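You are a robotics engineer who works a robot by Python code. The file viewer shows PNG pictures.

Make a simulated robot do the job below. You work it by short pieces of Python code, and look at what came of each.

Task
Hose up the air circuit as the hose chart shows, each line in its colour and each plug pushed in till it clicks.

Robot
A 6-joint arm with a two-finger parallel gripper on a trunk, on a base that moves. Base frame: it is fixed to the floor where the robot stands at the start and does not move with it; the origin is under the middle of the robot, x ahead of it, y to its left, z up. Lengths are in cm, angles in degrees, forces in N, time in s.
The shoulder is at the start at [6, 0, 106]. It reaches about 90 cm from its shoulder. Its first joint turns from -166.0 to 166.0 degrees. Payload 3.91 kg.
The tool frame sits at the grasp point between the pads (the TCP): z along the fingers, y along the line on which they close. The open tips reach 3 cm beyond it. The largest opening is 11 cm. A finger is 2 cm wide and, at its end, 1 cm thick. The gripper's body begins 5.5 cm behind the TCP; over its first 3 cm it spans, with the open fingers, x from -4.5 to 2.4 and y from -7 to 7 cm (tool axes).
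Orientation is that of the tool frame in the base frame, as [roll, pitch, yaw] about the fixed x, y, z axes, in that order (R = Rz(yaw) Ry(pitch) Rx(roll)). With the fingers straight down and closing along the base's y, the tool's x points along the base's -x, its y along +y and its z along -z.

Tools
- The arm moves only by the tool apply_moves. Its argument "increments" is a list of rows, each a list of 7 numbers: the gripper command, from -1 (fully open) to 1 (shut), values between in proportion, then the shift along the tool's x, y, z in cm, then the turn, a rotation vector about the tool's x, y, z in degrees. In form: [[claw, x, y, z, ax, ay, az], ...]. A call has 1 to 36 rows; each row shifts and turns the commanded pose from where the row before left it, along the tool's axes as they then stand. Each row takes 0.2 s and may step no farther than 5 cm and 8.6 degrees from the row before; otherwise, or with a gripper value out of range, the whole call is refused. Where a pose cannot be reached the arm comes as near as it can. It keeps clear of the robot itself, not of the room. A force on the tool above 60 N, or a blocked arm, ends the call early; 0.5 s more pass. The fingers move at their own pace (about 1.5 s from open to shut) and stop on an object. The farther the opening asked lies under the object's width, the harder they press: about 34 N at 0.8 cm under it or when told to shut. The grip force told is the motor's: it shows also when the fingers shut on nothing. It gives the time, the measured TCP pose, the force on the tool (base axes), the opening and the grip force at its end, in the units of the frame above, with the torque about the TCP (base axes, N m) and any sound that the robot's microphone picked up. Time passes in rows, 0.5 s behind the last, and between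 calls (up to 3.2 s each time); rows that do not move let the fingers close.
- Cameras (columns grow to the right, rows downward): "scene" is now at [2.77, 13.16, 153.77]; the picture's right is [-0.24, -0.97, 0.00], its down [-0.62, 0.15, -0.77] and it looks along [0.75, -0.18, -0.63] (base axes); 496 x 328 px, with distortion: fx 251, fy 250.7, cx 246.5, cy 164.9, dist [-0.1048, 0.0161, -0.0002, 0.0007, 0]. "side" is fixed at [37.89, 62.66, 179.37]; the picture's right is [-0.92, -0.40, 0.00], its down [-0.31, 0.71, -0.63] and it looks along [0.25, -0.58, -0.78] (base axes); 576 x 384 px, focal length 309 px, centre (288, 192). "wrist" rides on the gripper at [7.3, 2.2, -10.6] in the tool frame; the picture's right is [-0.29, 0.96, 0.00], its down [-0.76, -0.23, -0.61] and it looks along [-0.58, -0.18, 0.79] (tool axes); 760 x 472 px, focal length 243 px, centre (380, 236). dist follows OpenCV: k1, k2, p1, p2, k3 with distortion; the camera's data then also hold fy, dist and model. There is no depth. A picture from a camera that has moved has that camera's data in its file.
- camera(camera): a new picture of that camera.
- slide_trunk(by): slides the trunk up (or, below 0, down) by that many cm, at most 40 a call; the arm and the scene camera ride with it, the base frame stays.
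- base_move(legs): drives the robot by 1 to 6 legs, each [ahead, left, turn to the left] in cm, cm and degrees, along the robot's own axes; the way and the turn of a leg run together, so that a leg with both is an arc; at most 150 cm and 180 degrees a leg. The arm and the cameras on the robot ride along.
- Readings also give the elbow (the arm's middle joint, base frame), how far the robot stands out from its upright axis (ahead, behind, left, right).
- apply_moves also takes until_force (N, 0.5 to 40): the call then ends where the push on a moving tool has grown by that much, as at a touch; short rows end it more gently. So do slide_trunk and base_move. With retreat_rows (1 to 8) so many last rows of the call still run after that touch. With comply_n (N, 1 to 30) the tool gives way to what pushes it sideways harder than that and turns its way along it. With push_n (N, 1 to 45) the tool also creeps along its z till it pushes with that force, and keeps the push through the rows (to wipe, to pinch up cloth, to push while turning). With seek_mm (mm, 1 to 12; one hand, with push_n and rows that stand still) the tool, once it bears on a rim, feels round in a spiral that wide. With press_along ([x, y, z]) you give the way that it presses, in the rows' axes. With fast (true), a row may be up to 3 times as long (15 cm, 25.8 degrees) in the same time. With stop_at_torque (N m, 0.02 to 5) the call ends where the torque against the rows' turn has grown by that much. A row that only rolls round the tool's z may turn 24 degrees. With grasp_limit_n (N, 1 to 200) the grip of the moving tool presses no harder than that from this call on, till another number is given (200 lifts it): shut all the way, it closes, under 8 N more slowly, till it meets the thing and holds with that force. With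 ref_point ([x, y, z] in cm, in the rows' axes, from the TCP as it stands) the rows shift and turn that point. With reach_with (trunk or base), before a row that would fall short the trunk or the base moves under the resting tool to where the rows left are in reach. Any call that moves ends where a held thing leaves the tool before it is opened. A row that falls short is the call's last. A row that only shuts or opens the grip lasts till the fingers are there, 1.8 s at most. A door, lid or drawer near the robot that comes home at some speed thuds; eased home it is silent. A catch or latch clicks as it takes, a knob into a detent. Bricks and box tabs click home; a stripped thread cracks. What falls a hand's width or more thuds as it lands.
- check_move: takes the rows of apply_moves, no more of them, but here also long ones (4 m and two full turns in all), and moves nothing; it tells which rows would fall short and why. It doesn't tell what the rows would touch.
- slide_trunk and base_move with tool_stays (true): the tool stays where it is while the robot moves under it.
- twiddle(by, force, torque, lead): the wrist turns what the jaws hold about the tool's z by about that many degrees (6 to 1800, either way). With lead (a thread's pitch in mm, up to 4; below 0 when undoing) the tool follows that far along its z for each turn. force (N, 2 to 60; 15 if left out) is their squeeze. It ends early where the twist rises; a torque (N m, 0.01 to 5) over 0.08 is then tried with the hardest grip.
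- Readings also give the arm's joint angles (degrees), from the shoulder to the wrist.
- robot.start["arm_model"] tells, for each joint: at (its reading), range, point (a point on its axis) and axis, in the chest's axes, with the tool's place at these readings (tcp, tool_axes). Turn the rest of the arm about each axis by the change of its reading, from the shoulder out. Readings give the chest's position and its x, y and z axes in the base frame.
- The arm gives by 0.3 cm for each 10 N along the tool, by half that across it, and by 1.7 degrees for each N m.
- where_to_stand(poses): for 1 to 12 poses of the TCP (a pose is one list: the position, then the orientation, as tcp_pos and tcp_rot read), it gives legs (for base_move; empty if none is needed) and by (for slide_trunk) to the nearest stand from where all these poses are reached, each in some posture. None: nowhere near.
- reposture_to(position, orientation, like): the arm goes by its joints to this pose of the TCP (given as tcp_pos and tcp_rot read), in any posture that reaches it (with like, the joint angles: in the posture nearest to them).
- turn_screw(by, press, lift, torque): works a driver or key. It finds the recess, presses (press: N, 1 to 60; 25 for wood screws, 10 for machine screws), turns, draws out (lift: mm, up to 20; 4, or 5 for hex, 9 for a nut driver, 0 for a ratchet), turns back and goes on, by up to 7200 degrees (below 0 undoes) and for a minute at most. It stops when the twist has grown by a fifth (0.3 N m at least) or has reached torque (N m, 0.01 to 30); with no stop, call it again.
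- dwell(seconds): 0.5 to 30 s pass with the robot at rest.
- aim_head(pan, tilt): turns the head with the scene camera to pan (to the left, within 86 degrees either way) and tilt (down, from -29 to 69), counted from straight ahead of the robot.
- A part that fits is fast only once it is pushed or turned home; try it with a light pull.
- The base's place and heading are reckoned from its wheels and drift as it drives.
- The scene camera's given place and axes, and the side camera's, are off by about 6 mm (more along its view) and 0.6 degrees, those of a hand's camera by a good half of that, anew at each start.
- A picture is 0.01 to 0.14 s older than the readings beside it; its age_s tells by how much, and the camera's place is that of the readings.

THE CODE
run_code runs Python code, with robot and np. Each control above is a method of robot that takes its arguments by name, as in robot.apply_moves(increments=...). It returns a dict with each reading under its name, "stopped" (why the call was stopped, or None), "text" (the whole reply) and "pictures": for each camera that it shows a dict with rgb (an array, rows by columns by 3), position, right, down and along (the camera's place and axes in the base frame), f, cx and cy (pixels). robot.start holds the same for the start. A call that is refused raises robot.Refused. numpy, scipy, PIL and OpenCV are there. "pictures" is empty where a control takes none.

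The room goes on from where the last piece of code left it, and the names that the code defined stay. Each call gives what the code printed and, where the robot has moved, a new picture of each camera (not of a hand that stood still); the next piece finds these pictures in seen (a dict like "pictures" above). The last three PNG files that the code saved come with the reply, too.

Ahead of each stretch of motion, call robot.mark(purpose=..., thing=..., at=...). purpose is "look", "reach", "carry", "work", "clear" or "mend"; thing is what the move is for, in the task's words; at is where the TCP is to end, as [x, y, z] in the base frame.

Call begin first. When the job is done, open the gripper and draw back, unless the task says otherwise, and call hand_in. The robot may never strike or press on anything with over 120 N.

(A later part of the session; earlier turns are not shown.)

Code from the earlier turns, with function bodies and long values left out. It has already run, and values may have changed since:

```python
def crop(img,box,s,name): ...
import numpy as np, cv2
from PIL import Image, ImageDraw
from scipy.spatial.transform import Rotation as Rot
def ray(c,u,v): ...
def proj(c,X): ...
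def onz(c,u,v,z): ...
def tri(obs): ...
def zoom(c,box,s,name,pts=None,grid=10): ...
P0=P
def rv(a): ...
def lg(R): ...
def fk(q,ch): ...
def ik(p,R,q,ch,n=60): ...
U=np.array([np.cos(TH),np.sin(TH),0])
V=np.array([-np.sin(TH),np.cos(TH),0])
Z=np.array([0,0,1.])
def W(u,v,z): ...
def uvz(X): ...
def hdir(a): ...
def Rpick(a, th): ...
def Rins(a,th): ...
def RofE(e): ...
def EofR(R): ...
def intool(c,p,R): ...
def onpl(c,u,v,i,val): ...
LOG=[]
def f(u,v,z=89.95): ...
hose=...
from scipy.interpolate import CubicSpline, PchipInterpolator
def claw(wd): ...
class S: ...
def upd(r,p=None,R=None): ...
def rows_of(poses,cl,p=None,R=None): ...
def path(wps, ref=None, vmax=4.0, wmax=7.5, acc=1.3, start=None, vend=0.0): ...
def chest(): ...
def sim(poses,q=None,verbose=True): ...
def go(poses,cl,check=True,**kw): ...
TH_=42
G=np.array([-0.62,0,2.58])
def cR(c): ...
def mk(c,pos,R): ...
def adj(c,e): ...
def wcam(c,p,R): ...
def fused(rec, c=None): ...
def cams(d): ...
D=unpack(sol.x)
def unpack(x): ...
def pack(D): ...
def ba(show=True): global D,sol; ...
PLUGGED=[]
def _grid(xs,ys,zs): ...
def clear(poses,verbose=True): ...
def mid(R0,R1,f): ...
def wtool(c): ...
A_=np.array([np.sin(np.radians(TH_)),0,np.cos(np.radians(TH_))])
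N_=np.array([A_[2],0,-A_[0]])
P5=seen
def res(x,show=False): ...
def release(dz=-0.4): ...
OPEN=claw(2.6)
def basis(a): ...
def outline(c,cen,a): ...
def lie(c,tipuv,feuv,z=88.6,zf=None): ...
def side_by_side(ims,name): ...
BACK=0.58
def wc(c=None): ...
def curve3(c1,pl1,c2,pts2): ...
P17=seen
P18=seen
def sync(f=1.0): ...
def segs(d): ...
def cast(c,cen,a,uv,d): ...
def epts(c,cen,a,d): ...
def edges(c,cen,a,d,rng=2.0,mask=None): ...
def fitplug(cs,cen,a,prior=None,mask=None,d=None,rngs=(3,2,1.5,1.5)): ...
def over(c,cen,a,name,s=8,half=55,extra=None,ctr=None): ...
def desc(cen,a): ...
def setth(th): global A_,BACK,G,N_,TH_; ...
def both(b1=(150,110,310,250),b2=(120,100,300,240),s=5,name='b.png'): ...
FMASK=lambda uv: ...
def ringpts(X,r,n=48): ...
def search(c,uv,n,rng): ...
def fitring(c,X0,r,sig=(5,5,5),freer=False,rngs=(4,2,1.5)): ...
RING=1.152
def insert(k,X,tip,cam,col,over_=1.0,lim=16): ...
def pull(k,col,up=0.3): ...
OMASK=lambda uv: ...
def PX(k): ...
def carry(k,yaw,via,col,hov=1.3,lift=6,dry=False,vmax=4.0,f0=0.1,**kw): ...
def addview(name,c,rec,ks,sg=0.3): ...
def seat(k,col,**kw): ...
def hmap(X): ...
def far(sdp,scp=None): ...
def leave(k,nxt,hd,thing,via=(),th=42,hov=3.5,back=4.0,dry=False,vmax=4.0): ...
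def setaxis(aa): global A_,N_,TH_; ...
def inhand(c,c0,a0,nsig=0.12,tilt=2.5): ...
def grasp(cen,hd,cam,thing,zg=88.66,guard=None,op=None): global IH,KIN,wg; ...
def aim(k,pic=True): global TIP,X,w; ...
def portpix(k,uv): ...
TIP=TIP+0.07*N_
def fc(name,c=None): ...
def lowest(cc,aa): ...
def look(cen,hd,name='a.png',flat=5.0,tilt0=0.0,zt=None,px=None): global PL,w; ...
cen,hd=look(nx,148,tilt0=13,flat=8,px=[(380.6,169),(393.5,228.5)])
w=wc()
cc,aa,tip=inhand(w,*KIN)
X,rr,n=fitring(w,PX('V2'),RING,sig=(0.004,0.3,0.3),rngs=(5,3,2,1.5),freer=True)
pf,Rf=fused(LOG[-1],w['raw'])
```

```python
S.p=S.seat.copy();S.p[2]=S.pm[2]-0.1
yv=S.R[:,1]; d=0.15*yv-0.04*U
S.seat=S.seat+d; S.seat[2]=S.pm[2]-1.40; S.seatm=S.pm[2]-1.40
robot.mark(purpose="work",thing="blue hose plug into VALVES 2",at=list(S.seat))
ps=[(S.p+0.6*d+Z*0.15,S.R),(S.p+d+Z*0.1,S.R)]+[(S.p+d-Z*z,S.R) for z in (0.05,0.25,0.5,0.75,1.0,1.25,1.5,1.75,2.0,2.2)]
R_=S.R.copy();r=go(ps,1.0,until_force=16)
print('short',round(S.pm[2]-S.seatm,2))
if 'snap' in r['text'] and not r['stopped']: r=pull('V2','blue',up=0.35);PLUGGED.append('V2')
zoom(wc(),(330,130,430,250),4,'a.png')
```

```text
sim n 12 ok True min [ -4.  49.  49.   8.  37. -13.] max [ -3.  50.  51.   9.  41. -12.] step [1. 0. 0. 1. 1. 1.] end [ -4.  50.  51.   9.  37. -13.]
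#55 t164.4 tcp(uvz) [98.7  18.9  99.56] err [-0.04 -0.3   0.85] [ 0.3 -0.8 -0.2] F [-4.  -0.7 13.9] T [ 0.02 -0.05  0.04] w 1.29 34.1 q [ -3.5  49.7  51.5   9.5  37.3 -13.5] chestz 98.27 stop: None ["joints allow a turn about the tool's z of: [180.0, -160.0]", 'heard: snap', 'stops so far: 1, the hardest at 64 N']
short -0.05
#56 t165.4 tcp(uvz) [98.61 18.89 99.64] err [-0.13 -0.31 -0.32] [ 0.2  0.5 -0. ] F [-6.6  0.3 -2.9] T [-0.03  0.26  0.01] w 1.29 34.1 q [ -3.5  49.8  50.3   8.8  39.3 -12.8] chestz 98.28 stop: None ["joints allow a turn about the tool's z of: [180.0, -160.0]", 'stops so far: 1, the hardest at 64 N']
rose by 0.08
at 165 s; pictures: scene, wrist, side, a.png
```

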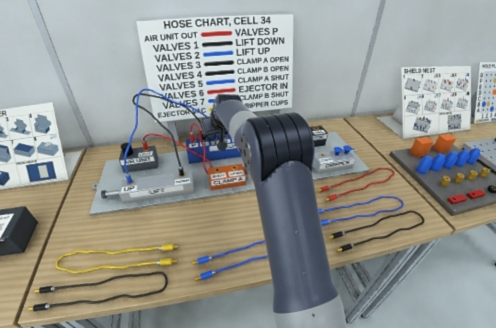

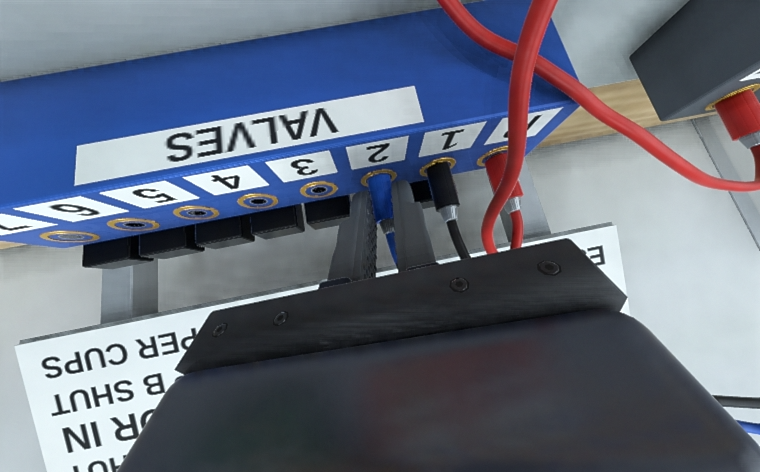

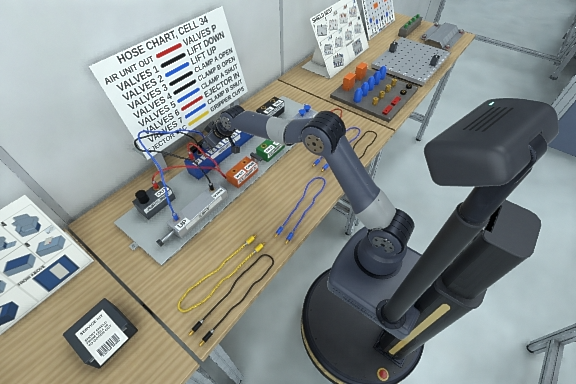

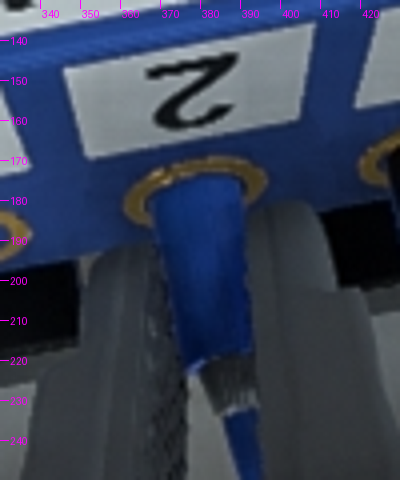

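```python
import time
open('rod.py','w').write('''
# quasi-static elastic rod in the table frame (cm, N)
BOXES=[(30,130,-60,100,80,88.06),(79.5,106,-30,61,80,88.75),(82.5,87.3,28.6,51,80,93.57),(83.8,85.8,51,56,90,92),(81.4,87.3,12.2,23.4,80,93.57),(81.4,87.3,-4.9,6.3,80,93.57),(81.4,87.2,-27,-13,80,93.7),
 (79.5,85,10.6,12,95.2,96.1),(83.6,85,10.6,12,80,95.5),(79.5,85,-6.4,-5,95.2,96.1),(83.6,85,-6.4,-5,80,95.5),(83,85.5,-25.5,-19.5,80,97),
 (96.8,102.5,-2.4,29.4,80,96),(102.3,106,-1.8,25,80,98),(96.7,102.6,40.4,53,80,95),(98.5,102,48.5,52,80,98.4),(96.7,102.6,-24,-11,80,95.05),(108.5,112,-14,40,80,135)]
BOXES[0]=(48.5,130,-60,100,80,88.06)
def sdbox(Pt,B):
    c=(B[:,0::2]+B[:,1::2])/2;h=(B[:,1::2]-B[:,0::2])/2
    d=Pt[:,None]-c;q=np.abs(d)-h;qo=np.maximum(q,0);do=np.linalg.norm(qo,axis=2);di=np.minimum(q.max(2),0)
    n=np.where((do>0)[...,None],qo/(do[...,None]+1e-12),(q==q.max(2)[...,None]))*np.sign(d)
    return do+di,n
def skew(r):
    K=np.zeros(r.shape[:-1]+(3,3));K[...,0,1]=-r[...,2];K[...,0,2]=r[...,1];K[...,1,0]=r[...,2];K[...,1,2]=-r[...,0];K[...,2,0]=-r[...,1];K[...,2,1]=r[...,0];return K
MT=np.array([U,V,Z])
HANDB=np.array([(-2.4,2.4,-5.7,5.7,-12,-5.8),(-1,1,-2.1,2.1,-5.8,1.0),(-4.2,4.2,-4.2,4.2,-24,-12),(6,10,0.5,4,-14,-10)])
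class Rod:
    def __init__(s,pts,EI=25.,wl=0.004,mp=0.12,mu=0.7,kt=0.8,N=18,yld=None):
        # pts: from the held plug's ferrule end to the other plug's, in the table frame
        pts=np.array(pts,float);d=np.r_[0,np.cumsum(np.linalg.norm(np.diff(pts,axis=0),axis=1))]
        cs=CubicSpline(d,pts);dd=np.linspace(0,d[-1],500);Pp=cs(dd);a=np.r_[0,np.cumsum(np.linalg.norm(np.diff(Pp,axis=0),axis=1))]
        Nn=cs(np.interp(np.linspace(0,a[-1],N+1),a,dd));s.len=a[-1]
        t=np.diff(Nn,axis=0);L=np.linalg.norm(t,axis=1);t/=L[:,None]
        t=np.vstack([t[0],t,t[-1]]);s.L=np.r_[5.0,L,5.0];s.p0=Nn[0]-5*t[0]
        y=np.cross([0,0,1.],t);y/=np.linalg.norm(y,axis=1)[:,None];s.R=np.stack([t,y,np.cross(t,y)],2)
        s.rest=np.einsum('nji,njk->nik',s.R[:-1],s.R[1:]);s.n=len(s.L)
        s.k=np.sqrt(EI/L.mean()*np.array([kt,1,1]));s.mu=mu;s.yld=yld
        li=[];fr=[];ra=[];wt=[]
        for i in range(s.n):
            if i in(0,s.n-1):
                for f,r,m in((0.03,0.33,0.15),(0.3,0.72,0.35),(0.8,0.72,0.5)): li.append(i);fr.append(f if i==0 else 1-f);ra.append(r);wt.append(mp*m)
            else:
                for f in(1/6,0.5,5/6): li.append(i);fr.append(f);ra.append(0.27);wt.append(wl*s.L[i]/3)
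        s.li,s.fr,s.ra,s.wt=map(np.array,(li,fr,ra,wt));s.fn=None;s.end=None;s.extra=np.zeros((0,6))
    def nodes(s): return s.p0+np.vstack([np.zeros(3),np.cumsum(s.R[:,:,0]*s.L[:,None],0)])
    def pts(s): Nn=s.nodes();return Nn[s.li]+(Nn[s.li+1]-Nn[s.li])*s.fr[:,None]
    def jac(s):
        Wt=(np.arange(s.n)[None]<s.li[:,None])+(np.arange(s.n)[None]==s.li[:,None])*s.fr[:,None]
        K=-skew(s.R[:,:,0]*s.L[:,None])
        return (Wt[:,None,:,None]*K.transpose(1,0,2)[None]).reshape(len(s.li),3,-1)
    def step(s,p0=None,R0=None,pe=None,Re=None,hand=None,its=14,visc=0.002):
        # moves the first plug (p0,R0) and/or the last (pe,Re)
        Pold=s.pts();B=np.vstack([np.array(BOXES,float),s.extra]);n=s.n;kc=30.
        if p0 is not None: s.p0=p0.copy();s.R[0]=R0
        for it in range(its):
            Pt=s.pts();J=s.jac();H=np.zeros((3*n,3*n));g=np.zeros(3*n)
            rel=np.einsum('nji,njk->nik',s.R[:-1],s.R[1:]);e=Rot.from_matrix(np.einsum('nji,njk->nik',s.rest,rel)).as_rotvec()
            Kw=np.einsum('nij,j,nkj->nik',s.R[1:],s.k**2,s.R[1:]);tq=np.einsum('nij,nj->ni',s.R[1:],e*s.k**2)
            for i in range(n-1):
                a=slice(3*i,3*i+3);b=slice(3*i+3,3*i+6);H[a,a]+=Kw[i];H[b,b]+=Kw[i];H[a,b]-=Kw[i];H[b,a]-=Kw[i];g[a]-=tq[i];g[b]+=tq[i]
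            F=np.zeros_like(Pt);F[:,2]+=s.wt;Kp=np.tile(np.eye(3)*visc*0.1,(len(Pt),1,1));dx=Pt-Pold;F+=visc*0.1*dx
            sd,nn=sdbox(Pt,B)
            if hand is not None:
                s2,n2=sdbox((Pt-hand[0])@hand[1],HANDB);s2[(s.li<=1)if pe is None else (s.li>=n-2)]=9;sd=np.hstack([sd,s2]);nn=np.concatenate([nn,n2@hand[1].T],1)
            pen=s.ra[:,None]-sd;pen[s.li==0]=-9
            if pe is not None or s.end is not None: pen[s.li==n-1]=-9
            for i,j in zip(*np.nonzero(pen>-0.05)):
                nv=nn[i,j];x=pen[i,j]+0.05;f=kc*x*x/0.2 if x<0.1 else kc*(x-0.05);kk=kc*min(1,x/0.1);NN=np.outer(nv,nv)
                F[i]-=f*nv;Kp[i]+=max(kk,1.0)*NN
                if j<len(B):
                    tt=dx[i]-NN@dx[i];c=s.mu*min(f,0.6)/np.sqrt(tt@tt+0.03**2);F[i]+=c*tt;Kp[i]+=c*(np.eye(3)-NN)
            g+=np.einsum('pi,pij->j',F,J);H+=np.einsum('pij,pik->jk',J,np.einsum('pab,pbk->pak',Kp,J))
            if pe is not None:
                Je=(-skew(s.R[:,:,0]*s.L[:,None])).transpose(1,0,2).reshape(3,-1);er=s.nodes()[-1]-pe;g+=20*Je.T@er;H+=20*Je.T@Je
                g[-3:]+=500*lg(s.R[-1]@Re.T);H[-3:,-3:]+=500*np.eye(3);s.fend=20*np.linalg.norm(er)
            dq=-np.linalg.solve(H[3:,3:]+0.05*np.eye(3*n-3),g[3:]);mv=np.linalg.norm(J[:,:,3:]@dq,axis=1).max()
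            dq*=min(1,0.5/(mv+1e-9),0.25/(np.abs(dq).max()+1e-9))
            s.R[1:]=Rot.from_rotvec(dq.reshape(-1,3)).as_matrix()@s.R[1:]
            if mv<0.004: break
        if s.yld:
            m=np.linalg.norm(e,axis=1);ex=np.maximum(0,m-s.yld)/(m+1e-9);s.rest=s.rest@Rot.from_rotvec(e*ex[:,None]).as_matrix()
    def follow(s,poses,which=0,ds=0.5,settle=4):
        # poses: tool poses (base frame), the first one being the grasp
        T_=[(MT@p,MT@R) for p,R in poses];p,R=T_[0]
        rp=R.T@((s.p0 if which==0 else s.nodes()[-1])-p);rR=R.T@(s.R[0] if which==0 else s.R[-1]);s.hist=[];s.fmax=0
        for (pa,Ra),(pb,Rb) in zip(T_,T_[1:]+[T_[-1]]*1):
            dr=lg(Rb@Ra.T);m=max(1,int(np.ceil(max(np.linalg.norm(pb+Rb@rp-pa-Ra@rp)/ds,np.linalg.norm(dr)/0.04))))
            if pb is pa: m=settle
            for f in (np.arange(m)+1)/m:
                p=pa+(pb-pa)*f;R=rv(dr*f)@Ra
                if which==0: s.step(p0=p+R@rp,R0=R@rR,hand=(p,R))
                else: s.step(pe=p+R@rp,Re=R@rR,hand=(p,R));s.fmax=max(s.fmax,s.fend)
            s.hist.append(s.nodes())
    def free(s):
        Nn=s.nodes();a=s.R[-1][:,0];c=Nn[-1]-2.76*a
        return np.r_[c,np.degrees(np.arctan2(a[1],a[0])),-np.degrees(np.arcsin(a[2]))].round(1)
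def draw(rods,name=None,sc=6,hist=False):
    im=Image.new('RGB',(110*sc,(66+40)*sc),'white');d=ImageDraw.Draw(im)
    f=lambda u,v:((72-v)*sc,(112-u)*sc);f2=lambda v,z:((72-v)*sc,(66+126-z)*sc)
    for b in BOXES[1:]:
        d.rectangle([f(b[1],b[3]),f(b[0],b[2])],outline='gray')
        if b[0]<100 and b[5]>90: d.rectangle([f2(b[3],b[5]),f2(b[2],max(88,b[4]))],outline='gray')
    d.line([f(48.5,72),f(48.5,-38)],fill='gray')
    for r,col in rods:
        if hist: d.line([f(*h[-1,:2]) for h in r.hist],fill='orange')
        Nn=r.nodes() if hasattr(r,'nodes') else r
        d.line([f(u,v) for u,v,z in Nn],fill=col,width=2);d.line([f2(v,z) for u,v,z in Nn],fill=col,width=2)
        d.line([f(u,v) for u,v,z in Nn[-2:]],fill=col,width=6)
    if name: im.save(name)
    return im
''')
exec(open('rod.py').read())
sd0=fc('side',P0['side'])
def trace(px): return np.array([uvz(onz(sd0,*p,88.35)) for p in px])
K1=trace([(168.3,279.7),(182,269),(196,259),(204,249.5),(215,241),(226,233.5),(234,228.3),(240,230),(242.3,234.5),(239,240),(229,248.5),(219,254),(208,265),(195,273),(185,282),(176.3,289.5)])
B1=trace([(238.5,206.8),(248,199.5),(259,191),(268,185),(277,175.5),(285,171),(291,170.3),(295.8,174),(293,179),(287,184),(280,188.5),(276,193),(264,199.5),(255,207),(245.8,213.7)])
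print(K1.round(1)[[0,7,-1]],B1.round(1)[[0,7,-1]],Rod(K1).len,Rod(B1).len)
def mkpath(start,wps,g=None): return [start]+path(wps,start=start,ref=g)
def case(i0,via,k,yaw,th):
    setth(th);st=(LOG[i0]['p'],LOG[i0]['R']);Ri=Rins(yaw,th);g0=st[0]+st[1]@G
    wps=[(g0+Z*6,mid(st[1],Ri,0.1))]+[(p,mid(st[1],Ri,f)) for p,f in via]+[(PX(k)+Z*4.6,Ri),(PX(k)+Z*1.95,Ri)]
    return mkpath(st,wps)
G_keep=(G.copy(),A_.copy(),N_.copy(),TH_,BACK)
pk1=case(31,[(W(77,50,105),0.55),(W(83.5,35,103),0.95)],'DOWN',0,42)
pb1=case(46,[(W(76,39,101),0.5),(W(82.5,46.5,102),0.95)],'UP',0,46)
t0=time.time();ra=Rod(K1);ra.follow(pk1);print(ra.free(),time.time()-t0)
rb=Rod(B1);rb.extra=np.array([(85,86.5,31.2,33,80,115.)]);rb.follow(pb1);print(rb.free())
draw([(ra,'black'),(rb,'blue')],'a.png',hist=True)
```

```text
[[74.2 62.5 88.4]
 [68.8 36.2 88.4]
 [69.8 63.  88.4]] [[75.9 29.3 88.4]
 [68.9  4.  88.4]
 [71.8 30.  88.3]] 56.97784076469372 56.198654293939015
G [-0.62  0.    2.58] BACK 0.57
G [-0.59  0.    2.61] BACK 0.59
[78.8 35.9 89.4 93.9 23.1] 2.6767327785491943
[ 70.8  38.7  89.9 154.7  35.6]
at 165 s; pictures: a.png
```

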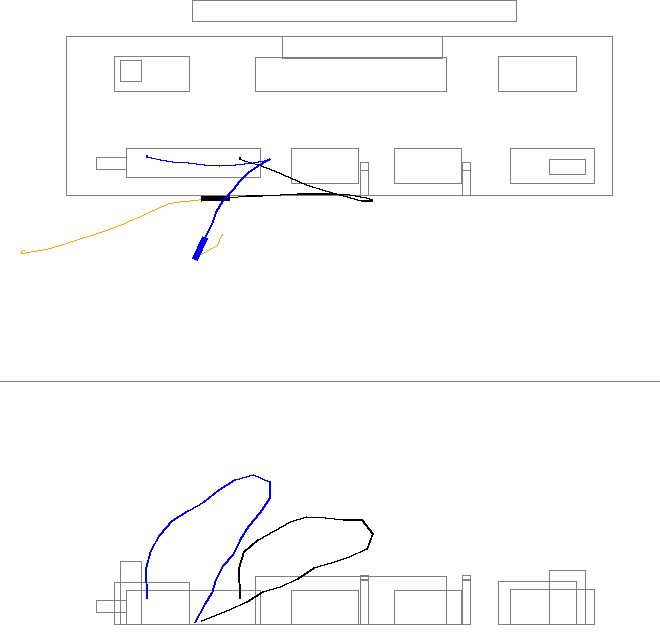

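```python
w1c=cams(D)['w1']
R1=np.array([uvz(onz(w1c,*p,88.4)) for p in hose['r1']])
print(R1.round(1)[[0,6,-1]],Rod(R1).len)
setth(42);st=(LOG[4]['p'],LOG[4]['R']);Ri=Rins(0,42);g0=st[0]+st[1]@G
pr1=mkpath(st,[(g0+Z*6+U*0.5,mid(st[1],Ri,0.1)),(W(78,27,103),mid(st[1],Ri,0.55)),(W(96,26.9,104),Ri),(PX('P')+Z*5,Ri),(PX('P')+Z*1.95,Ri)])
def trial(**kw):
    ra=Rod(K1,**kw);ra.follow(pk1)
    rb=Rod(B1,**kw);rb.extra=np.array([(85,86.5,31.2,33,80,115.)]);rb.follow(pb1)
    rc=Rod(R1,**kw);rc.follow(pr1)
    print(kw,ra.free(),rb.free(),rc.free());return ra,rb,rc
print('real  [76.8 40.4 88.8 103 5] [67.9 43.3 89.0 150 14] [68.1 31.6 88.8 126 0]')
for kw in [dict(EI=12),dict(EI=6),dict(EI=12,mp=0.25),dict(EI=12,kt=0.3),dict(EI=12,yld=0.35),dict(EI=8,wl=0.002,mp=0.15,mu=1.0)]:
    rr_=trial(**kw)
```

```text
[[62.4 27.4 88.4]
 [60.9 -0.1 88.4]
 [65.9 26.8 88.4]] 57.27859796287026
G [-0.62  0.    2.58] BACK 0.57
real  [76.8 40.4 88.8 103 5] [67.9 43.3 89.0 150 14] [68.1 31.6 88.8 126 0]
{'EI': 12} [71.6 54.2 88.8 91.1  0.2] [ 69.9  36.9  88.8 147.1   0.4] [ 66.4  29.2  88.9 137.   -3.3]
{'EI': 6} [70.1 64.  88.8 98.2 -0.2] [ 67.1  37.   88.9 118.5  -3.8] [ 65.8  30.1  88.8 141.9  -2.3]
{'EI': 12, 'mp': 0.25} [70.4 61.8 88.8 94.2  0.2] [ 70.7  35.6  88.8 149.4   0.4] [ 66.   29.1  88.8 137.5  -0.7]
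{'EI': 12, 'kt': 0.3} [ 74.1  54.1  88.8 108.   -0. ] [ 69.5  37.7  88.8 146.8   0.5] [ 65.8  29.5  88.8 134.7  -1.3]
{'EI': 12, 'yld': 0.35} [70.7 64.1 88.8 95.6 -0.6] [ 68.   38.6  88.8 125.9  -0.4] [ 66.1  29.9  88.9 137.5  -4.3]
{'EI': 8, 'wl': 0.002, 'mp': 0.15, 'mu': 1.0} [70.2 62.6 88.8 92.   0.1] [ 72.   35.5  89.1 167.2  11.9] [ 66.3  29.5  88.8 136.   -0.5]
at 165 s; pictures: none, as the robot has not moved
```

```python
print('real  [76.8 40.4 88.8 103 5] [67.9 43.3 89.0 150 14] [68.1 31.6 88.8 126 0]')
for kw in [dict(EI=17),dict(EI=17,mu=0.4),dict(EI=14,mu=0.3),dict(EI=17,mu=0.4,kt=0.4),dict(EI=20,mu=0.4,wl=0.006,mp=0.1),dict(EI=14,mu=0.4,wl=0.002,mp=0.15),dict(EI=25,mu=0.4,yld=0.35),dict(EI=14,mu=0.4,wl=0.005,mp=0.06),dict(EI=17,mu=0.25,kt=0.4)]:
    rr_=trial(**kw)
```

```text
real  [76.8 40.4 88.8 103 5] [67.9 43.3 89.0 150 14] [68.1 31.6 88.8 126 0]
{'EI': 17} [73.8 51.4 89.  96.7 10. ] [ 70.1  37.9  89.2 159.   17.2] [ 68.   29.3  88.9 140.7   3.8]
{'EI': 17, 'mu': 0.4} [72.4 49.  89.  96.4  7.7] [ 69.7  39.9  89.2 152.   16.9] [ 70.1  29.8  88.9 132.8   3.4]
{'EI': 14, 'mu': 0.3} [ 74.7  50.8  89.1 106.4  14.4] [ 68.8  43.1  88.9 145.    4. ] [ 70.3  29.9  88.9 131.8   2.6]
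{'EI': 17, 'mu': 0.4, 'kt': 0.4} [ 76.   50.9  89.  111.3   7.1] [ 69.6  40.3  89.2 150.7  16.4] [ 69.4  29.3  88.9 134.8   3. ]
{'EI': 20, 'mu': 0.4, 'wl': 0.006, 'mp': 0.1} [ 74.6  50.8  89.1 107.2  15. ] [ 69.4  44.4  88.9 140.8   5.8] [ 70.7  30.3  88.9 129.4   3.2]
{'EI': 14, 'mu': 0.4, 'wl': 0.002, 'mp': 0.15} [78.6 37.4 89.2 87.5 18.3] [ 71.2  38.6  89.8 154.2  32.9] [ 70.7  27.5  88.8 129.8   1.2]
{'EI': 25, 'mu': 0.4, 'yld': 0.35} [ 78.3  52.9  88.9 110.3   2.7] [ 68.9  41.2  89.1 140.   13.5] [ 69.7  31.4  88.9 123.9  -5.2]
{'EI': 14, 'mu': 0.4, 'wl': 0.005, 'mp': 0.06} [77.9 41.  88.8 95.8  0.1] [ 64.9  44.3  88.8 144.   -0.3] [ 70.   31.3  88.8 127.4   0.4]
{'EI': 17, 'mu': 0.25, 'kt': 0.4} [ 79.1  39.   89.2 105.4  16.2] [ 69.8  42.3  89.1 144.2  15.6] [ 70.5  28.9  88.8 127.7   1.7]
at 165 s; pictures: none, as the robot has not moved
```

```python
PARS=[dict(EI=14,mu=0.4,wl=0.005,mp=0.06),dict(EI=17,mu=0.25,kt=0.4),dict(EI=17,mu=0.38,kt=0.45,wl=0.005,mp=0.085)]
HS={}
HS['k2']=trace([(202.7,320),(216,306),(229,294),(236,281),(245,272),(254,263),(260,256.5),(266,255),(271.5,257.5),(273,263),(267,272),(260,279.5),(253,285),(242,300),(232,309),(222,321),(213.3,329.7)])
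HS['y']=trace([(245.3,244.3),(236,252.5),(226,261),(218,269.5),(204,278.5),(190,289),(182,298),(178.5,305),(181,310.5),(186,311),(196,306),(207,298.5),(214,290),(222,280.5),(231,275),(241,264.5),(254,252.3)])
c18=adj(wcam(P18['wrist'],*fused(LOG[18],P18['wrist'])),D['wrist']);c17=adj(wcam(P17['wrist'],*fused(LOG[17],P17['wrist'])),D['wrist'])
tr=lambda c,px: np.array([uvz(onz(c,*p,88.35)) for p in px])
HS['k3']=tr(c17,[(270,98),(225,103),(190,108),(160,120),(120,122),(85,124),(62,112),(50,88),(60,76),(90,71),(125,72),(165,61),(205,62),(258,51)])
HS['b3']=tr(c17,[(301,179),(255,180),(215,180),(180,183),(145,186),(118,179),(98,158),(108,143),(135,141),(165,143),(200,141),(245,143),(294,143)])
HS['r2']=tr(c17,[(264,243),(235,248),(195,253),(165,259),(135,267),(110,263),(99,248),(112,235),(140,229),(175,226),(205,222),(251,215)])
HS['b2']=tr(c17,[(624,98),(570,105),(520,114),(470,123),(430,139),(400,146),(375,139),(361,115),(375,95),(410,87),(450,86),(480,75),(530,72),(580,59),(640,47)])
for k,v in HS.items(): print(k,v[[0,len(v)//2,-1]].round(1).tolist(),round(Rod(v).len,1))
def hose_from(k,end):
    v=HS[k] if end=='a' else HS[k][::-1]
    return v
def pickpose(rod,which,th):
    Nn=rod.nodes()
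    if which==0: a=-rod.R[0][:,0];c=Nn[0]-2.76*a
    else: a=rod.R[-1][:,0];c=Nn[-1]-2.76*a
    hd=np.degrees(np.arctan2(a[1],a[0]));tilt=max(0,-np.degrees(np.arcsin(a[2])))
    setth_q(th+tilt);R=Rpick(hd,th+tilt);g=W(*(c-0.58*a));return (g-R@G,R)
import io,contextlib
def setth_q(t):
    with contextlib.redirect_stdout(io.StringIO()): setth(t)
def plan(st,k,yaw,via,th=42,lift=6,f0=0.1):
    Ri=Rins(yaw,th);g0=st[0]+st[1]@G
    return mkpath(st,[(g0+Z*lift,mid(st[1],Ri,f0))]+[(W(*p),mid(st[1],Ri,f)) for p,f in via]+[(PX(k)+Z*4.6,Ri),(PX(k)+Z*1.95,Ri)])
def legs(ks): return np.array([(D['port'][k][0]-0.7,D['port'][k][0]+0.7,D['port'][k][1]-0.7,D['port'][k][1]+0.7,80,D['port'][k][2]+12) for k in ks]).reshape(-1,6)
def first(hk,end,k,yaw,via,th=42,pars=PARS,plugged=None,**kw):
    out=[]
    for par in pars:
        r=Rod(hose_from(hk,end),**par);r.extra=legs(PLUGGED if plugged is None else plugged);st=pickpose(r,0,th);r.follow(plan(st,k,yaw,via,th,**kw));out.append(r)
    print(hk,end,k,yaw,[r.free().tolist() for r in out],'min u',round(min(h[:,0].min() for r in out for h in r.hist),1))
    return out
COL=['black','red','blue']
def sheet(items,name,sc=4):
    ims=[draw([(r,c) for r,c in zip(rs,COL)]+[(HS[k],'lightgreen') for k in LEFT],None,sc=sc,hist=False) for rs in items]
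    for im,rs in zip(ims,items):
        d=ImageDraw.Draw(im)
        for r in rs: d.line([((72-h[-1,1])*sc,(112-h[-1,0])*sc) for h in r.hist],fill='orange')
    W_=min(4,len(ims));H_=(len(ims)+W_-1)//W_;o=Image.new('RGB',(ims[0].width*W_,ims[0].height*H_),'white')
    for i,im in enumerate(ims): o.paste(im,((i%W_)*im.width,(i//W_)*im.height))
    o.save(name)
LEFT=list(HS)
res_=[]
res_.append(first('k3','a','AO',0,[((68,2,103),0.55),((82,13,103),0.95)]))
res_.append(first('k3','b','AO',0,[((68,2,103),0.55),((82,13,103),0.95)]))
res_.append(first('k3','a','V3',10,[((74,4,104),0.55),((95,14,105),1.0)]))
res_.append(first('k2','a','AO',0,[((66,45,108),0.5),((80,20,105),0.95)]))
res_.append(first('k2','b','AO',0,[((66,45,108),0.5),((80,20,105),0.95)]))
res_.append(first('k2','a','V3',10,[((66,45,108),0.5),((78,20,108),0.9),((95,15,105),1.0)]))
res_.append(first('k2','b','V3',10,[((66,45,108),0.5),((78,20,108),0.9),((95,15,105),1.0)]))
res_.append(first('k2','a','BO',0,[((66,40,108),0.5),((78,5,105),0.95)]))
sheet(res_,'a.png')
```

```text
k2 [[57.0, 64.3, 88.4], [53.8, 37.6, 88.3], [52.7, 64.3, 88.4]] 56.8
y [[63.7, 39.2, 88.4], [63.9, 66.2, 88.4], [59.4, 39.6, 88.4]] 57.0
k3 [[57.0, -10.5, 88.4], [55.2, -36.3, 88.4], [52.8, -10.9, 88.4]] 55.1
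b3 [[65.9, -8.4, 88.4], [62.9, -34.5, 88.4], [61.7, -8.6, 88.4]] 54.6
r2 [[74.7, -15.2, 88.4], [75.8, -41.2, 88.4], [70.6, -16.1, 88.4]] 55.2
b2 [[58.2, 26.4, 88.4], [59.0, -0.5, 88.4], [53.9, 26.3, 88.4]] 57.3
k3 a AO 0 [[60.4, -1.7, 89.0, -174.1, 8.1], [63.7, -2.0, 89.2, 179.8, 16.4], [61.8, -1.7, 89.1, -175.7, 15.9]] min u 48.5
k3 b AO 0 [[62.4, 3.1, 88.8, 164.0, -0.1], [63.5, 0.4, 88.9, 167.5, 4.4], [61.6, 0.8, 88.9, 172.7, 2.4]] min u 51.1
k3 a V3 10 [[64.1, -2.2, 88.9, -178.7, 4.7], [76.0, -7.4, 89.3, -177.0, 20.5], [65.8, -2.7, 89.2, 174.2, 16.3]] min u 48.7
k2 a AO 0 [[74.1, 37.1, 89.0, 124.0, 10.9], [72.5, 25.1, 89.5, 134.0, 23.4], [72.4, 38.0, 88.9, 129.0, 2.7]] min u 51.7
k2 b AO 0 [[68.0, 47.0, 88.8, 115.0, 0.3], [74.0, 34.9, 89.2, 151.9, 17.9], [66.8, 44.6, 88.8, 120.9, 0.3]] min u 51.8
k2 a V3 10 [[78.5, 30.4, 88.8, 98.5, 0.8], [74.3, 25.0, 89.5, 131.9, 23.5], [78.7, 40.4, 89.1, 107.9, 13.2]] min u 51.7
k2 b V3 10 [[72.8, 24.5, 88.8, -168.3, -0.7], [74.4, 32.2, 89.5, 158.5, 24.9], [65.4, 42.7, 89.0, 126.7, 6.8]] min u 51.8
k2 a BO 0 [[75.5, 20.6, 89.0, 116.6, 9.7], [72.5, 8.2, 89.5, 133.6, 23.4], [76.4, 18.4, 89.4, 125.1, 21.4]] min u 51.7
at 165 s; pictures: a.png
```

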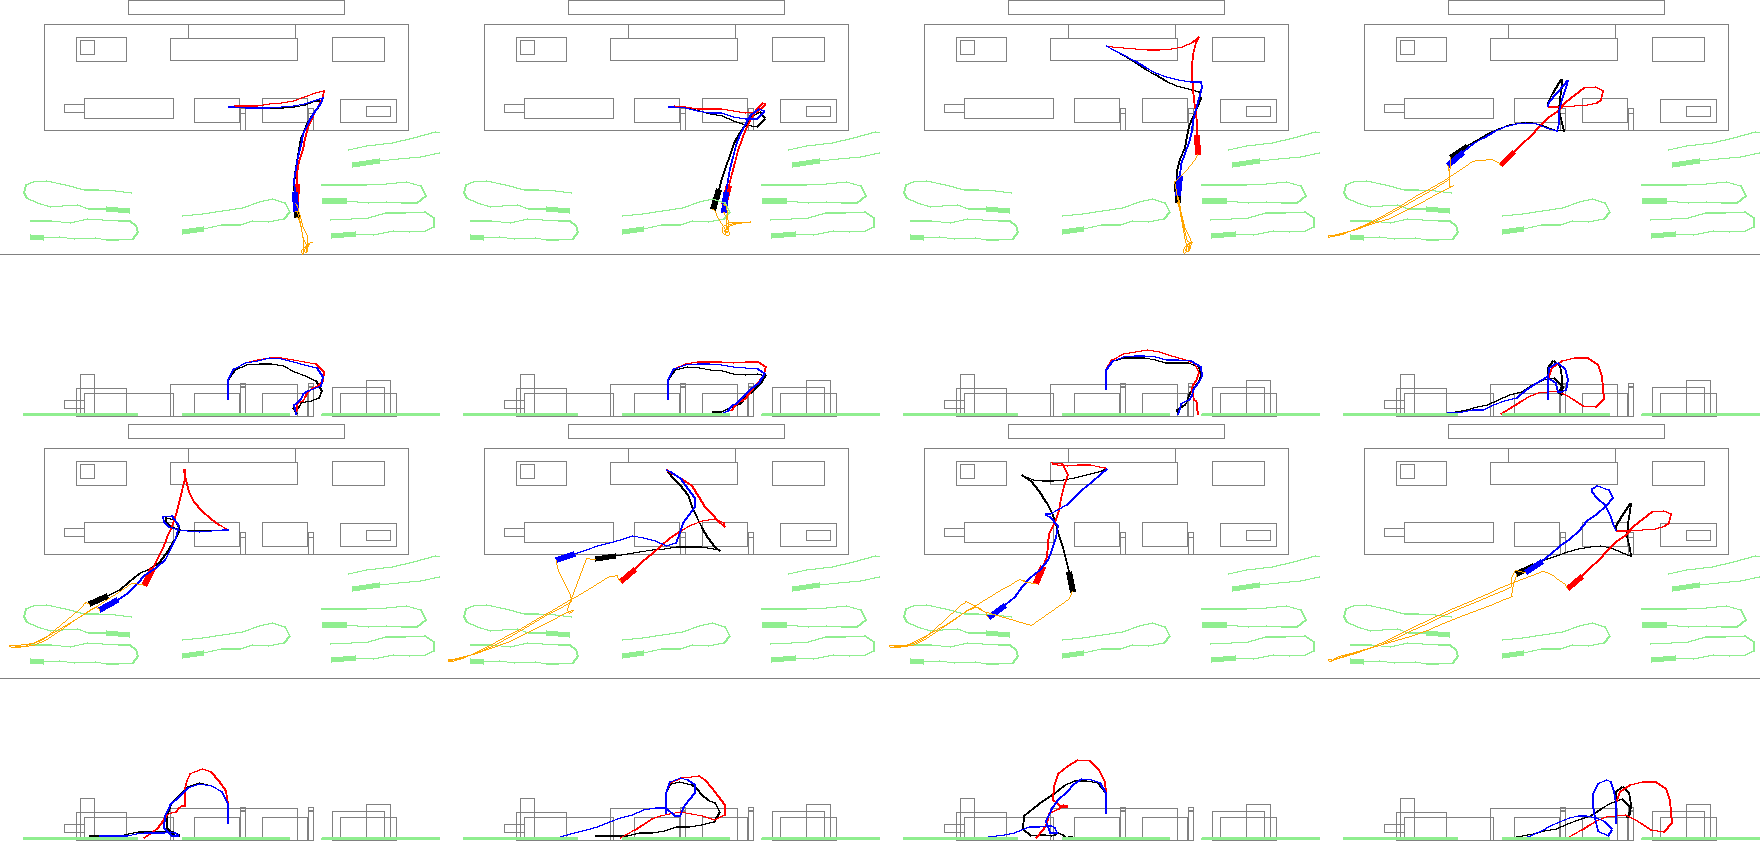

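```python
import copy
def second(rs,k,yaw,via,th=42,plugged=None,**kw):
    out=[]
    for r0 in rs:
        r=copy.deepcopy(r0)
        for _ in range(5): r.step()
        st=pickpose(r,1,th);vv=via(uvz(st[0])) if callable(via) else via
        r.follow(plan(st,k,yaw,vv,th,**kw),which=1);r.end=1
        pe=r.nodes()[-1];Re=r.R[-1].copy()
        for _ in range(12): r.step(pe=pe,Re=Re)
        out.append(r)
    print(' then',k,yaw,'fmax',[round(r.fmax,1) for r in out],'apex',[r.nodes()[r.n//2].round().tolist() for r in out])
    return out
LEFT=['y','k3','b3','r2','b2']
A1=res_[4]
A2=first('k2','b','AO',-15,[((64,42,108),0.5),((76,18,105),0.95)])
A3=first('k2','b','AO',10,[((62,38,110),0.45),((74,12,106),0.9)])
o=[A1,A2,A3]
for A in (A1,A3):
    o.append(second(A,'V3',-15,[((72,34,107),0.6),((84,22,110),0.95),((97,16,106),1.0)],f0=0.15))
    o.append(second(A,'V3',28,[((70,28,107),0.6),((76,8,110),0.95),((94,10,106),1.0)],f0=0.15))
sheet(o,'a.png')
```

```text
k2 b AO -15 [[74.6, 40.0, 88.8, 113.4, -1.7], [73.2, 31.9, 89.2, 171.1, 17.4], [78.5, 40.6, 88.8, 96.6, -0.0]] min u 51.8
k2 b AO 10 [[70.8, 35.0, 88.9, 109.8, -2.4], [73.1, 26.1, 89.1, -168.6, 15.2], [67.0, 33.8, 88.8, 154.0, 0.1]] min u 51.8
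 then V3 -15 fmax [np.float64(0.7), np.float64(0.3), np.float64(0.4)] apex [[89.0, 32.0, 117.0], [89.0, 14.0, 124.0], [90.0, 8.0, 123.0]]
 then V3 28 fmax [np.float64(0.7), np.float64(0.6), np.float64(0.9)] apex [[93.0, -5.0, 113.0], [89.0, 14.0, 124.0], [89.0, 12.0, 124.0]]
 then V3 -15 fmax [np.float64(5.7), np.float64(0.3), np.float64(0.3)] apex [[81.0, 11.0, 94.0], [89.0, 14.0, 124.0], [90.0, 8.0, 123.0]]
 then V3 28 fmax [np.float64(3.7), np.float64(0.6), np.float64(0.5)] apex [[83.0, 10.0, 91.0], [89.0, 14.0, 124.0], [90.0, 11.0, 124.0]]
at 165 s; pictures: a.png
```

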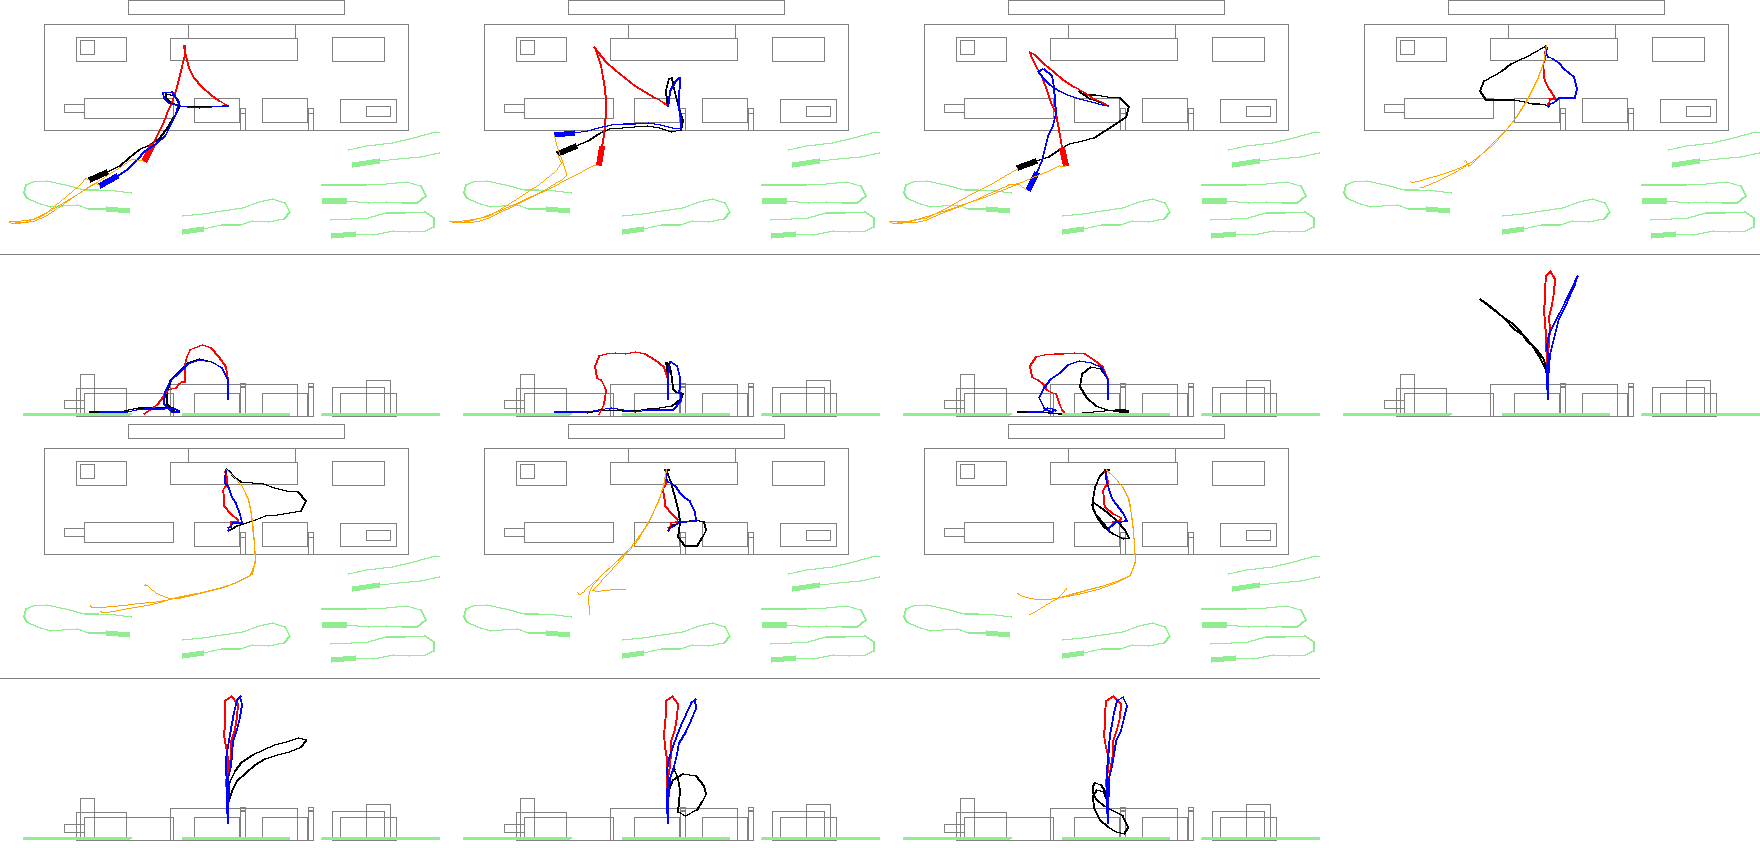

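```python
setth_q(42)
cen_,a_,hd=lie(sd0,(200,345),(213.3,329.7),z=88.78)
nx=W(*D['plug']['k2b'][:2],88.78);print(uvz(nx))
S.seat=S.seat-0.12*U-0.1*V
via=[(W(84,18,106),0.15),(W(66,38,106),0.55),(W(54,62,98),0.95)]
ps=leave('V2',nx,91,"",via=via,dry=True);ok,Qs=sim(ps);print(Qs[::2].round())
print(robot.check_move(increments=rows_of(ps,OPEN))['text'])
```

```text
centre [52.59 66.46 88.78] heading 89.7 len 4.87 (5.05)
[52.62748132 66.49132735 88.78      ]
G [-0.62  0.    2.58] BACK 0.57
clear [('body', 7.8, 22), ('cam', 9.5, 0), ('fing', 3.0, 0)]
sim n 24 ok True min [-55.  14.  50.   9.  29. -13.] max [ -3.  50.  88.  64.  66. 103.] step [4. 6. 5. 7. 6. 9.] end [-55.  36.  88.  64.  29.  94.]
sim n 24 ok True min [-55.  14.  50.   9.  29. -13.] max [ -3.  50.  88.  64.  66. 103.] step [4. 6. 5. 7. 6. 9.] end [-55.  36.  88.  64.  29.  94.]
[[ -4.  50.  50.   9.  39. -13.]
 [ -3.  45.  55.   9.  39. -13.]
 [ -3.  35.  65.   9.  42.  -9.]
 [ -3.  24.  74.   9.  49.   1.]
 [ -6.  18.  80.   9.  56.  16.]
 [-13.  15.  83.  10.  62.  34.]
 [-21.  14.  83.  13.  65.  52.]
 [-29.  14.  83.  18.  66.  70.]
 [-35.  16.  84.  25.  62.  84.]
 [-42.  19.  86.  33.  53.  96.]
 [-49.  25.  88.  43.  42. 103.]
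 [-54.  32.  88.  57.  32.  99.]
 [-55.  36.  88.  64.  29.  94.]]
every row is in reach
at 165 s; pictures: scene, wrist, side
```

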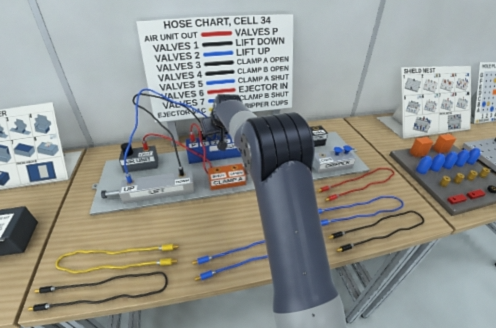

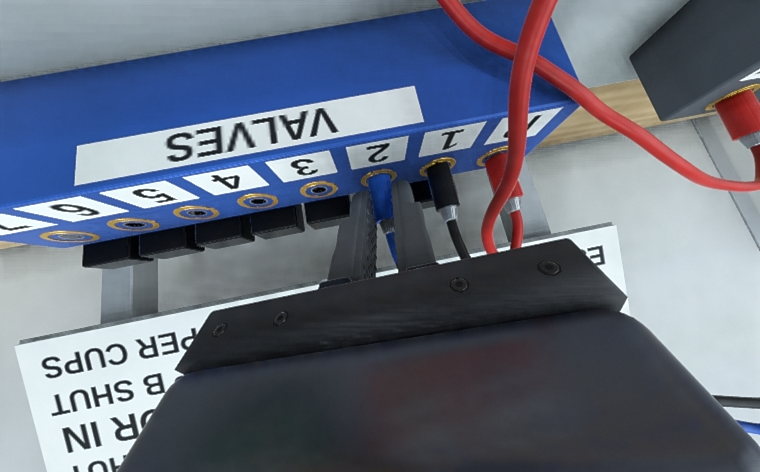

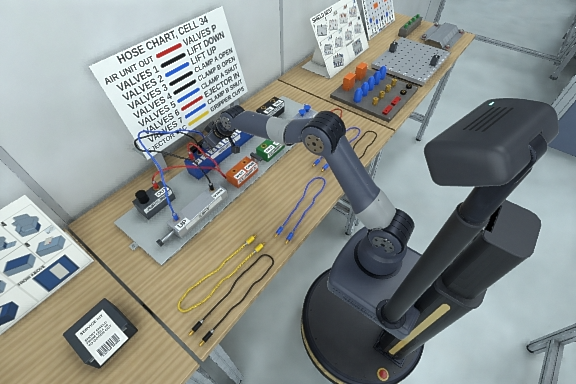

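```python
r=leave('V2',nx,90,"black hose (line 3), first plug",via=via)
cen,hd=look(nx,90,flat=2.0)
```

```text
G [-0.62  0.    2.58] BACK 0.57
clear [('body', 7.8, 22), ('cam', 9.5, 0), ('fing', 3.0, 0)]
sim n 24 ok True min [-55.  14.  50.   9.  28. -13.] max [ -3.  50.  89.  64.  65. 104.] step [4. 6. 5. 7. 6. 9.] end [-55.  36.  89.  64.  28.  94.]
#57 t166.1 tcp(uvz) [98.6  18.85 99.61] err [-0.02 -0.25  0.  ] [ 0.5  0.  -0. ] F [ 0.4 -0.   0.2] T [0.02 0.03 0.03] w 2.63 0.0 q [ -3.4  49.7  50.9   9.5  38.5 -13.3] chestz 98.3 stop: None ["joints allow a turn about the tool's z of: [180.0, -160.0]", 'stops so far: 1, the hardest at 64 N']
sim n 24 ok True min [-55.  14.  51.   9.  28. -13.] max [ -3.  50.  89.  64.  65. 104.] step [4. 6. 5. 7. 6. 9.] end [-55.  36.  89.  64.  28.  94.]
#58 t171.3 tcp(uvz) [52.61 64.37 94.61] err [-0.01 -0.05  0.14] [ 0.  -0.2 -0.1] F [-0.5  0.2 -0.6] T [-0.02  0.    0.01] w 2.63 0.0 q [-55.   35.4  88.7  63.5  28.   94.5] chestz 98.36 stop: None ["joints allow a turn about the tool's z of: [80.0, -260.0]", 'stops so far: 1, the hardest at 64 N']
centre [52.4  66.43 88.54] heading 88.4 tilt(tip down) -2.8 rms 0.45 n 83
 free: centre [52.39 66.46 88.46] heading 88.3 tilt(tip down) -3.9 rms 0.36
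at 171 s; pictures: scene, wrist, side, a.png
```

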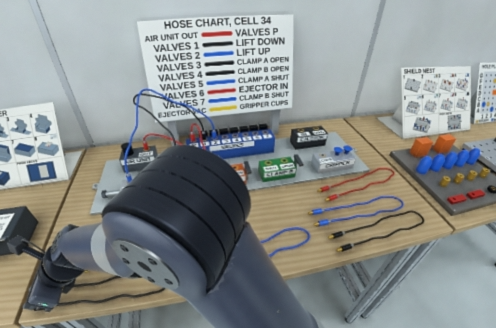

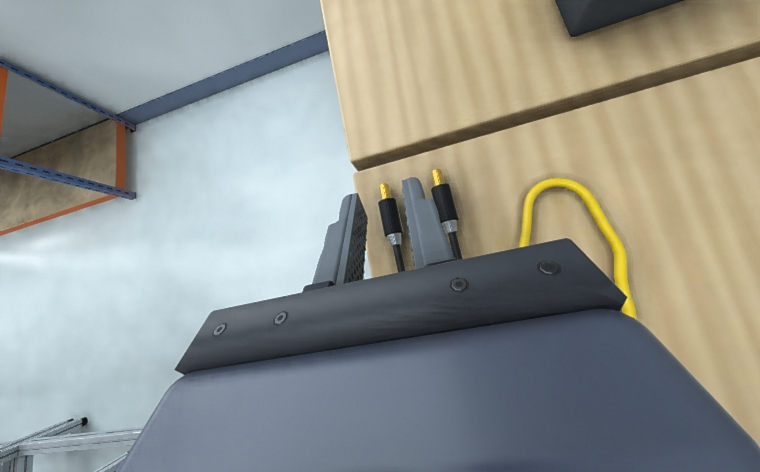

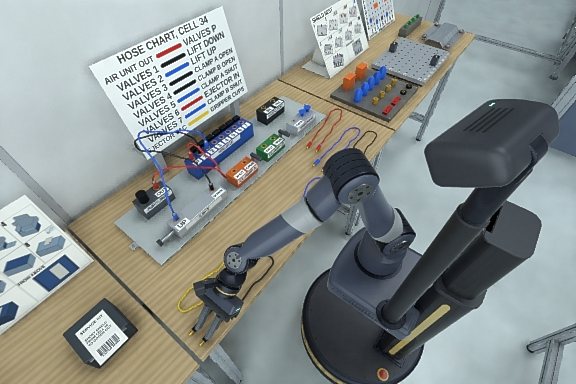

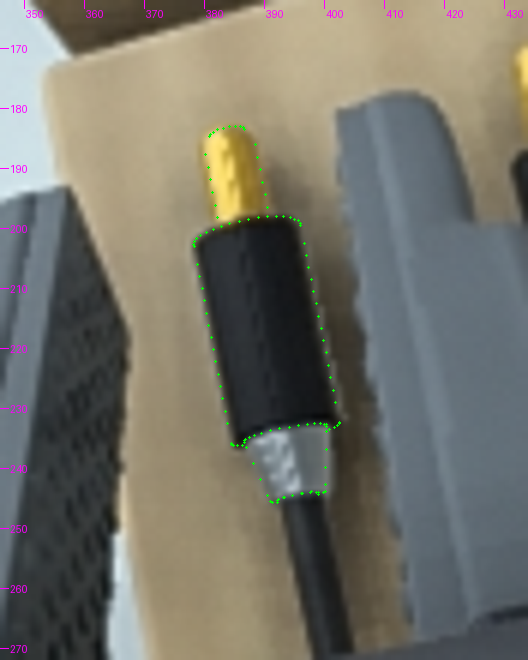

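```python
cen,hd=look(cen,hd,flat=0.5,name=None)
r=grasp(cen,hd,w,"black hose (line 3), first plug",zg=88.6)
r=carry('AO',0,[(W(66,45,108),0.5),(W(80,20,105),0.95)],'black')
both(b1=(130,110,310,330),b2=(60,100,300,300),s=3.5)
```

```text
centre [52.43 66.37 88.75] heading 88.9 tilt(tip down) -0.2 rms 0.44 n 82
 free: centre [52.38 66.46 88.45] heading 88.3 tilt(tip down) -3.9 rms 0.36
clear [('body', 4.0, 3), ('cam', 14.2, 3), ('fing', -0.1, 3)]
sim n 6 ok True min [-56.  35.  89.  64.  25.  83.] max [-55.  39.  91.  75.  28.  94.] step [0. 2. 1. 4. 1. 4.] end [-56.  39.  91.  75.  25.  83.]
#59 t173.0 tcp(uvz) [52.62 64.46 90.87] err [0.27 0.1  0.2 ] [ 0.2  0.2 -0.4] F [ 0.6  0.4 -0.8] T [-0.03 -0.02 -0.02] w 1.34 34.2 q [-55.3  39.2  90.6  74.7  25.1  83.6] chestz 98.35 stop: None ['mean force: [0.04, 0.33, -0.03]', "joints allow a turn about the tool's z of: [90.0, -250.0]", 'stops so far: 1, the hardest at 64 N']
G [52.67 65.92 88.66]
by kinematics: s 0.44 n 0.09 angle 42.0
in hand: centre s 0.46 n 0.07 | tip s 3.22 n 0.09 y 0.03 | angle 42.4 yaw 0.5 rms 0.30
clear [('body', 7.8, 20), ('cam', 12.6, 20), ('fing', 3.1, 20)]
sim n 23 ok True min [-57.  14.  71. -12.  22.   8.] max [ -3.  39.  91.  75.  69. 115.] step [ 5.  4.  4. 16.  8. 12.] end [-3. 27. 89. -6. 22.  8.]
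sim n 23 ok True min [-57.  14.  71. -12.  22.   8.] max [ -3.  39.  91.  75.  69. 115.] step [ 5.  4.  4. 16.  8. 12.] end [-3. 27. 89. -6. 22.  8.]
#60 t178.0 tcp(uvz) [83.43 14.48 99.43] err [ 0.08 -0.34 -0.14] [ 0.5 -0.  -0.4] F [ 0.7  0.3 -0.1] T [-0.01  0.02  0.01] w 1.33 34.2 q [-2.8 26.6 89.3 -5.2 21.9  7.8] chestz 98.29 stop: None ["joints allow a turn about the tool's z of: [160.0, -180.0]", 'stops so far: 1, the hardest at 64 N']
in hand: centre s 0.51 n 0.02 | tip s 3.26 n 0.09 y 0.11 | angle 43.8 yaw 1.9 rms 0.33
port [85.47 14.78 93.57] vs map [ 0.   -0.06  0.02] r 1.734 n 16 tip [85.59 14.56 94.83] G [85.67 14.47 98.08]
at 178 s; pictures: scene, wrist, side, a.png, b.png
```

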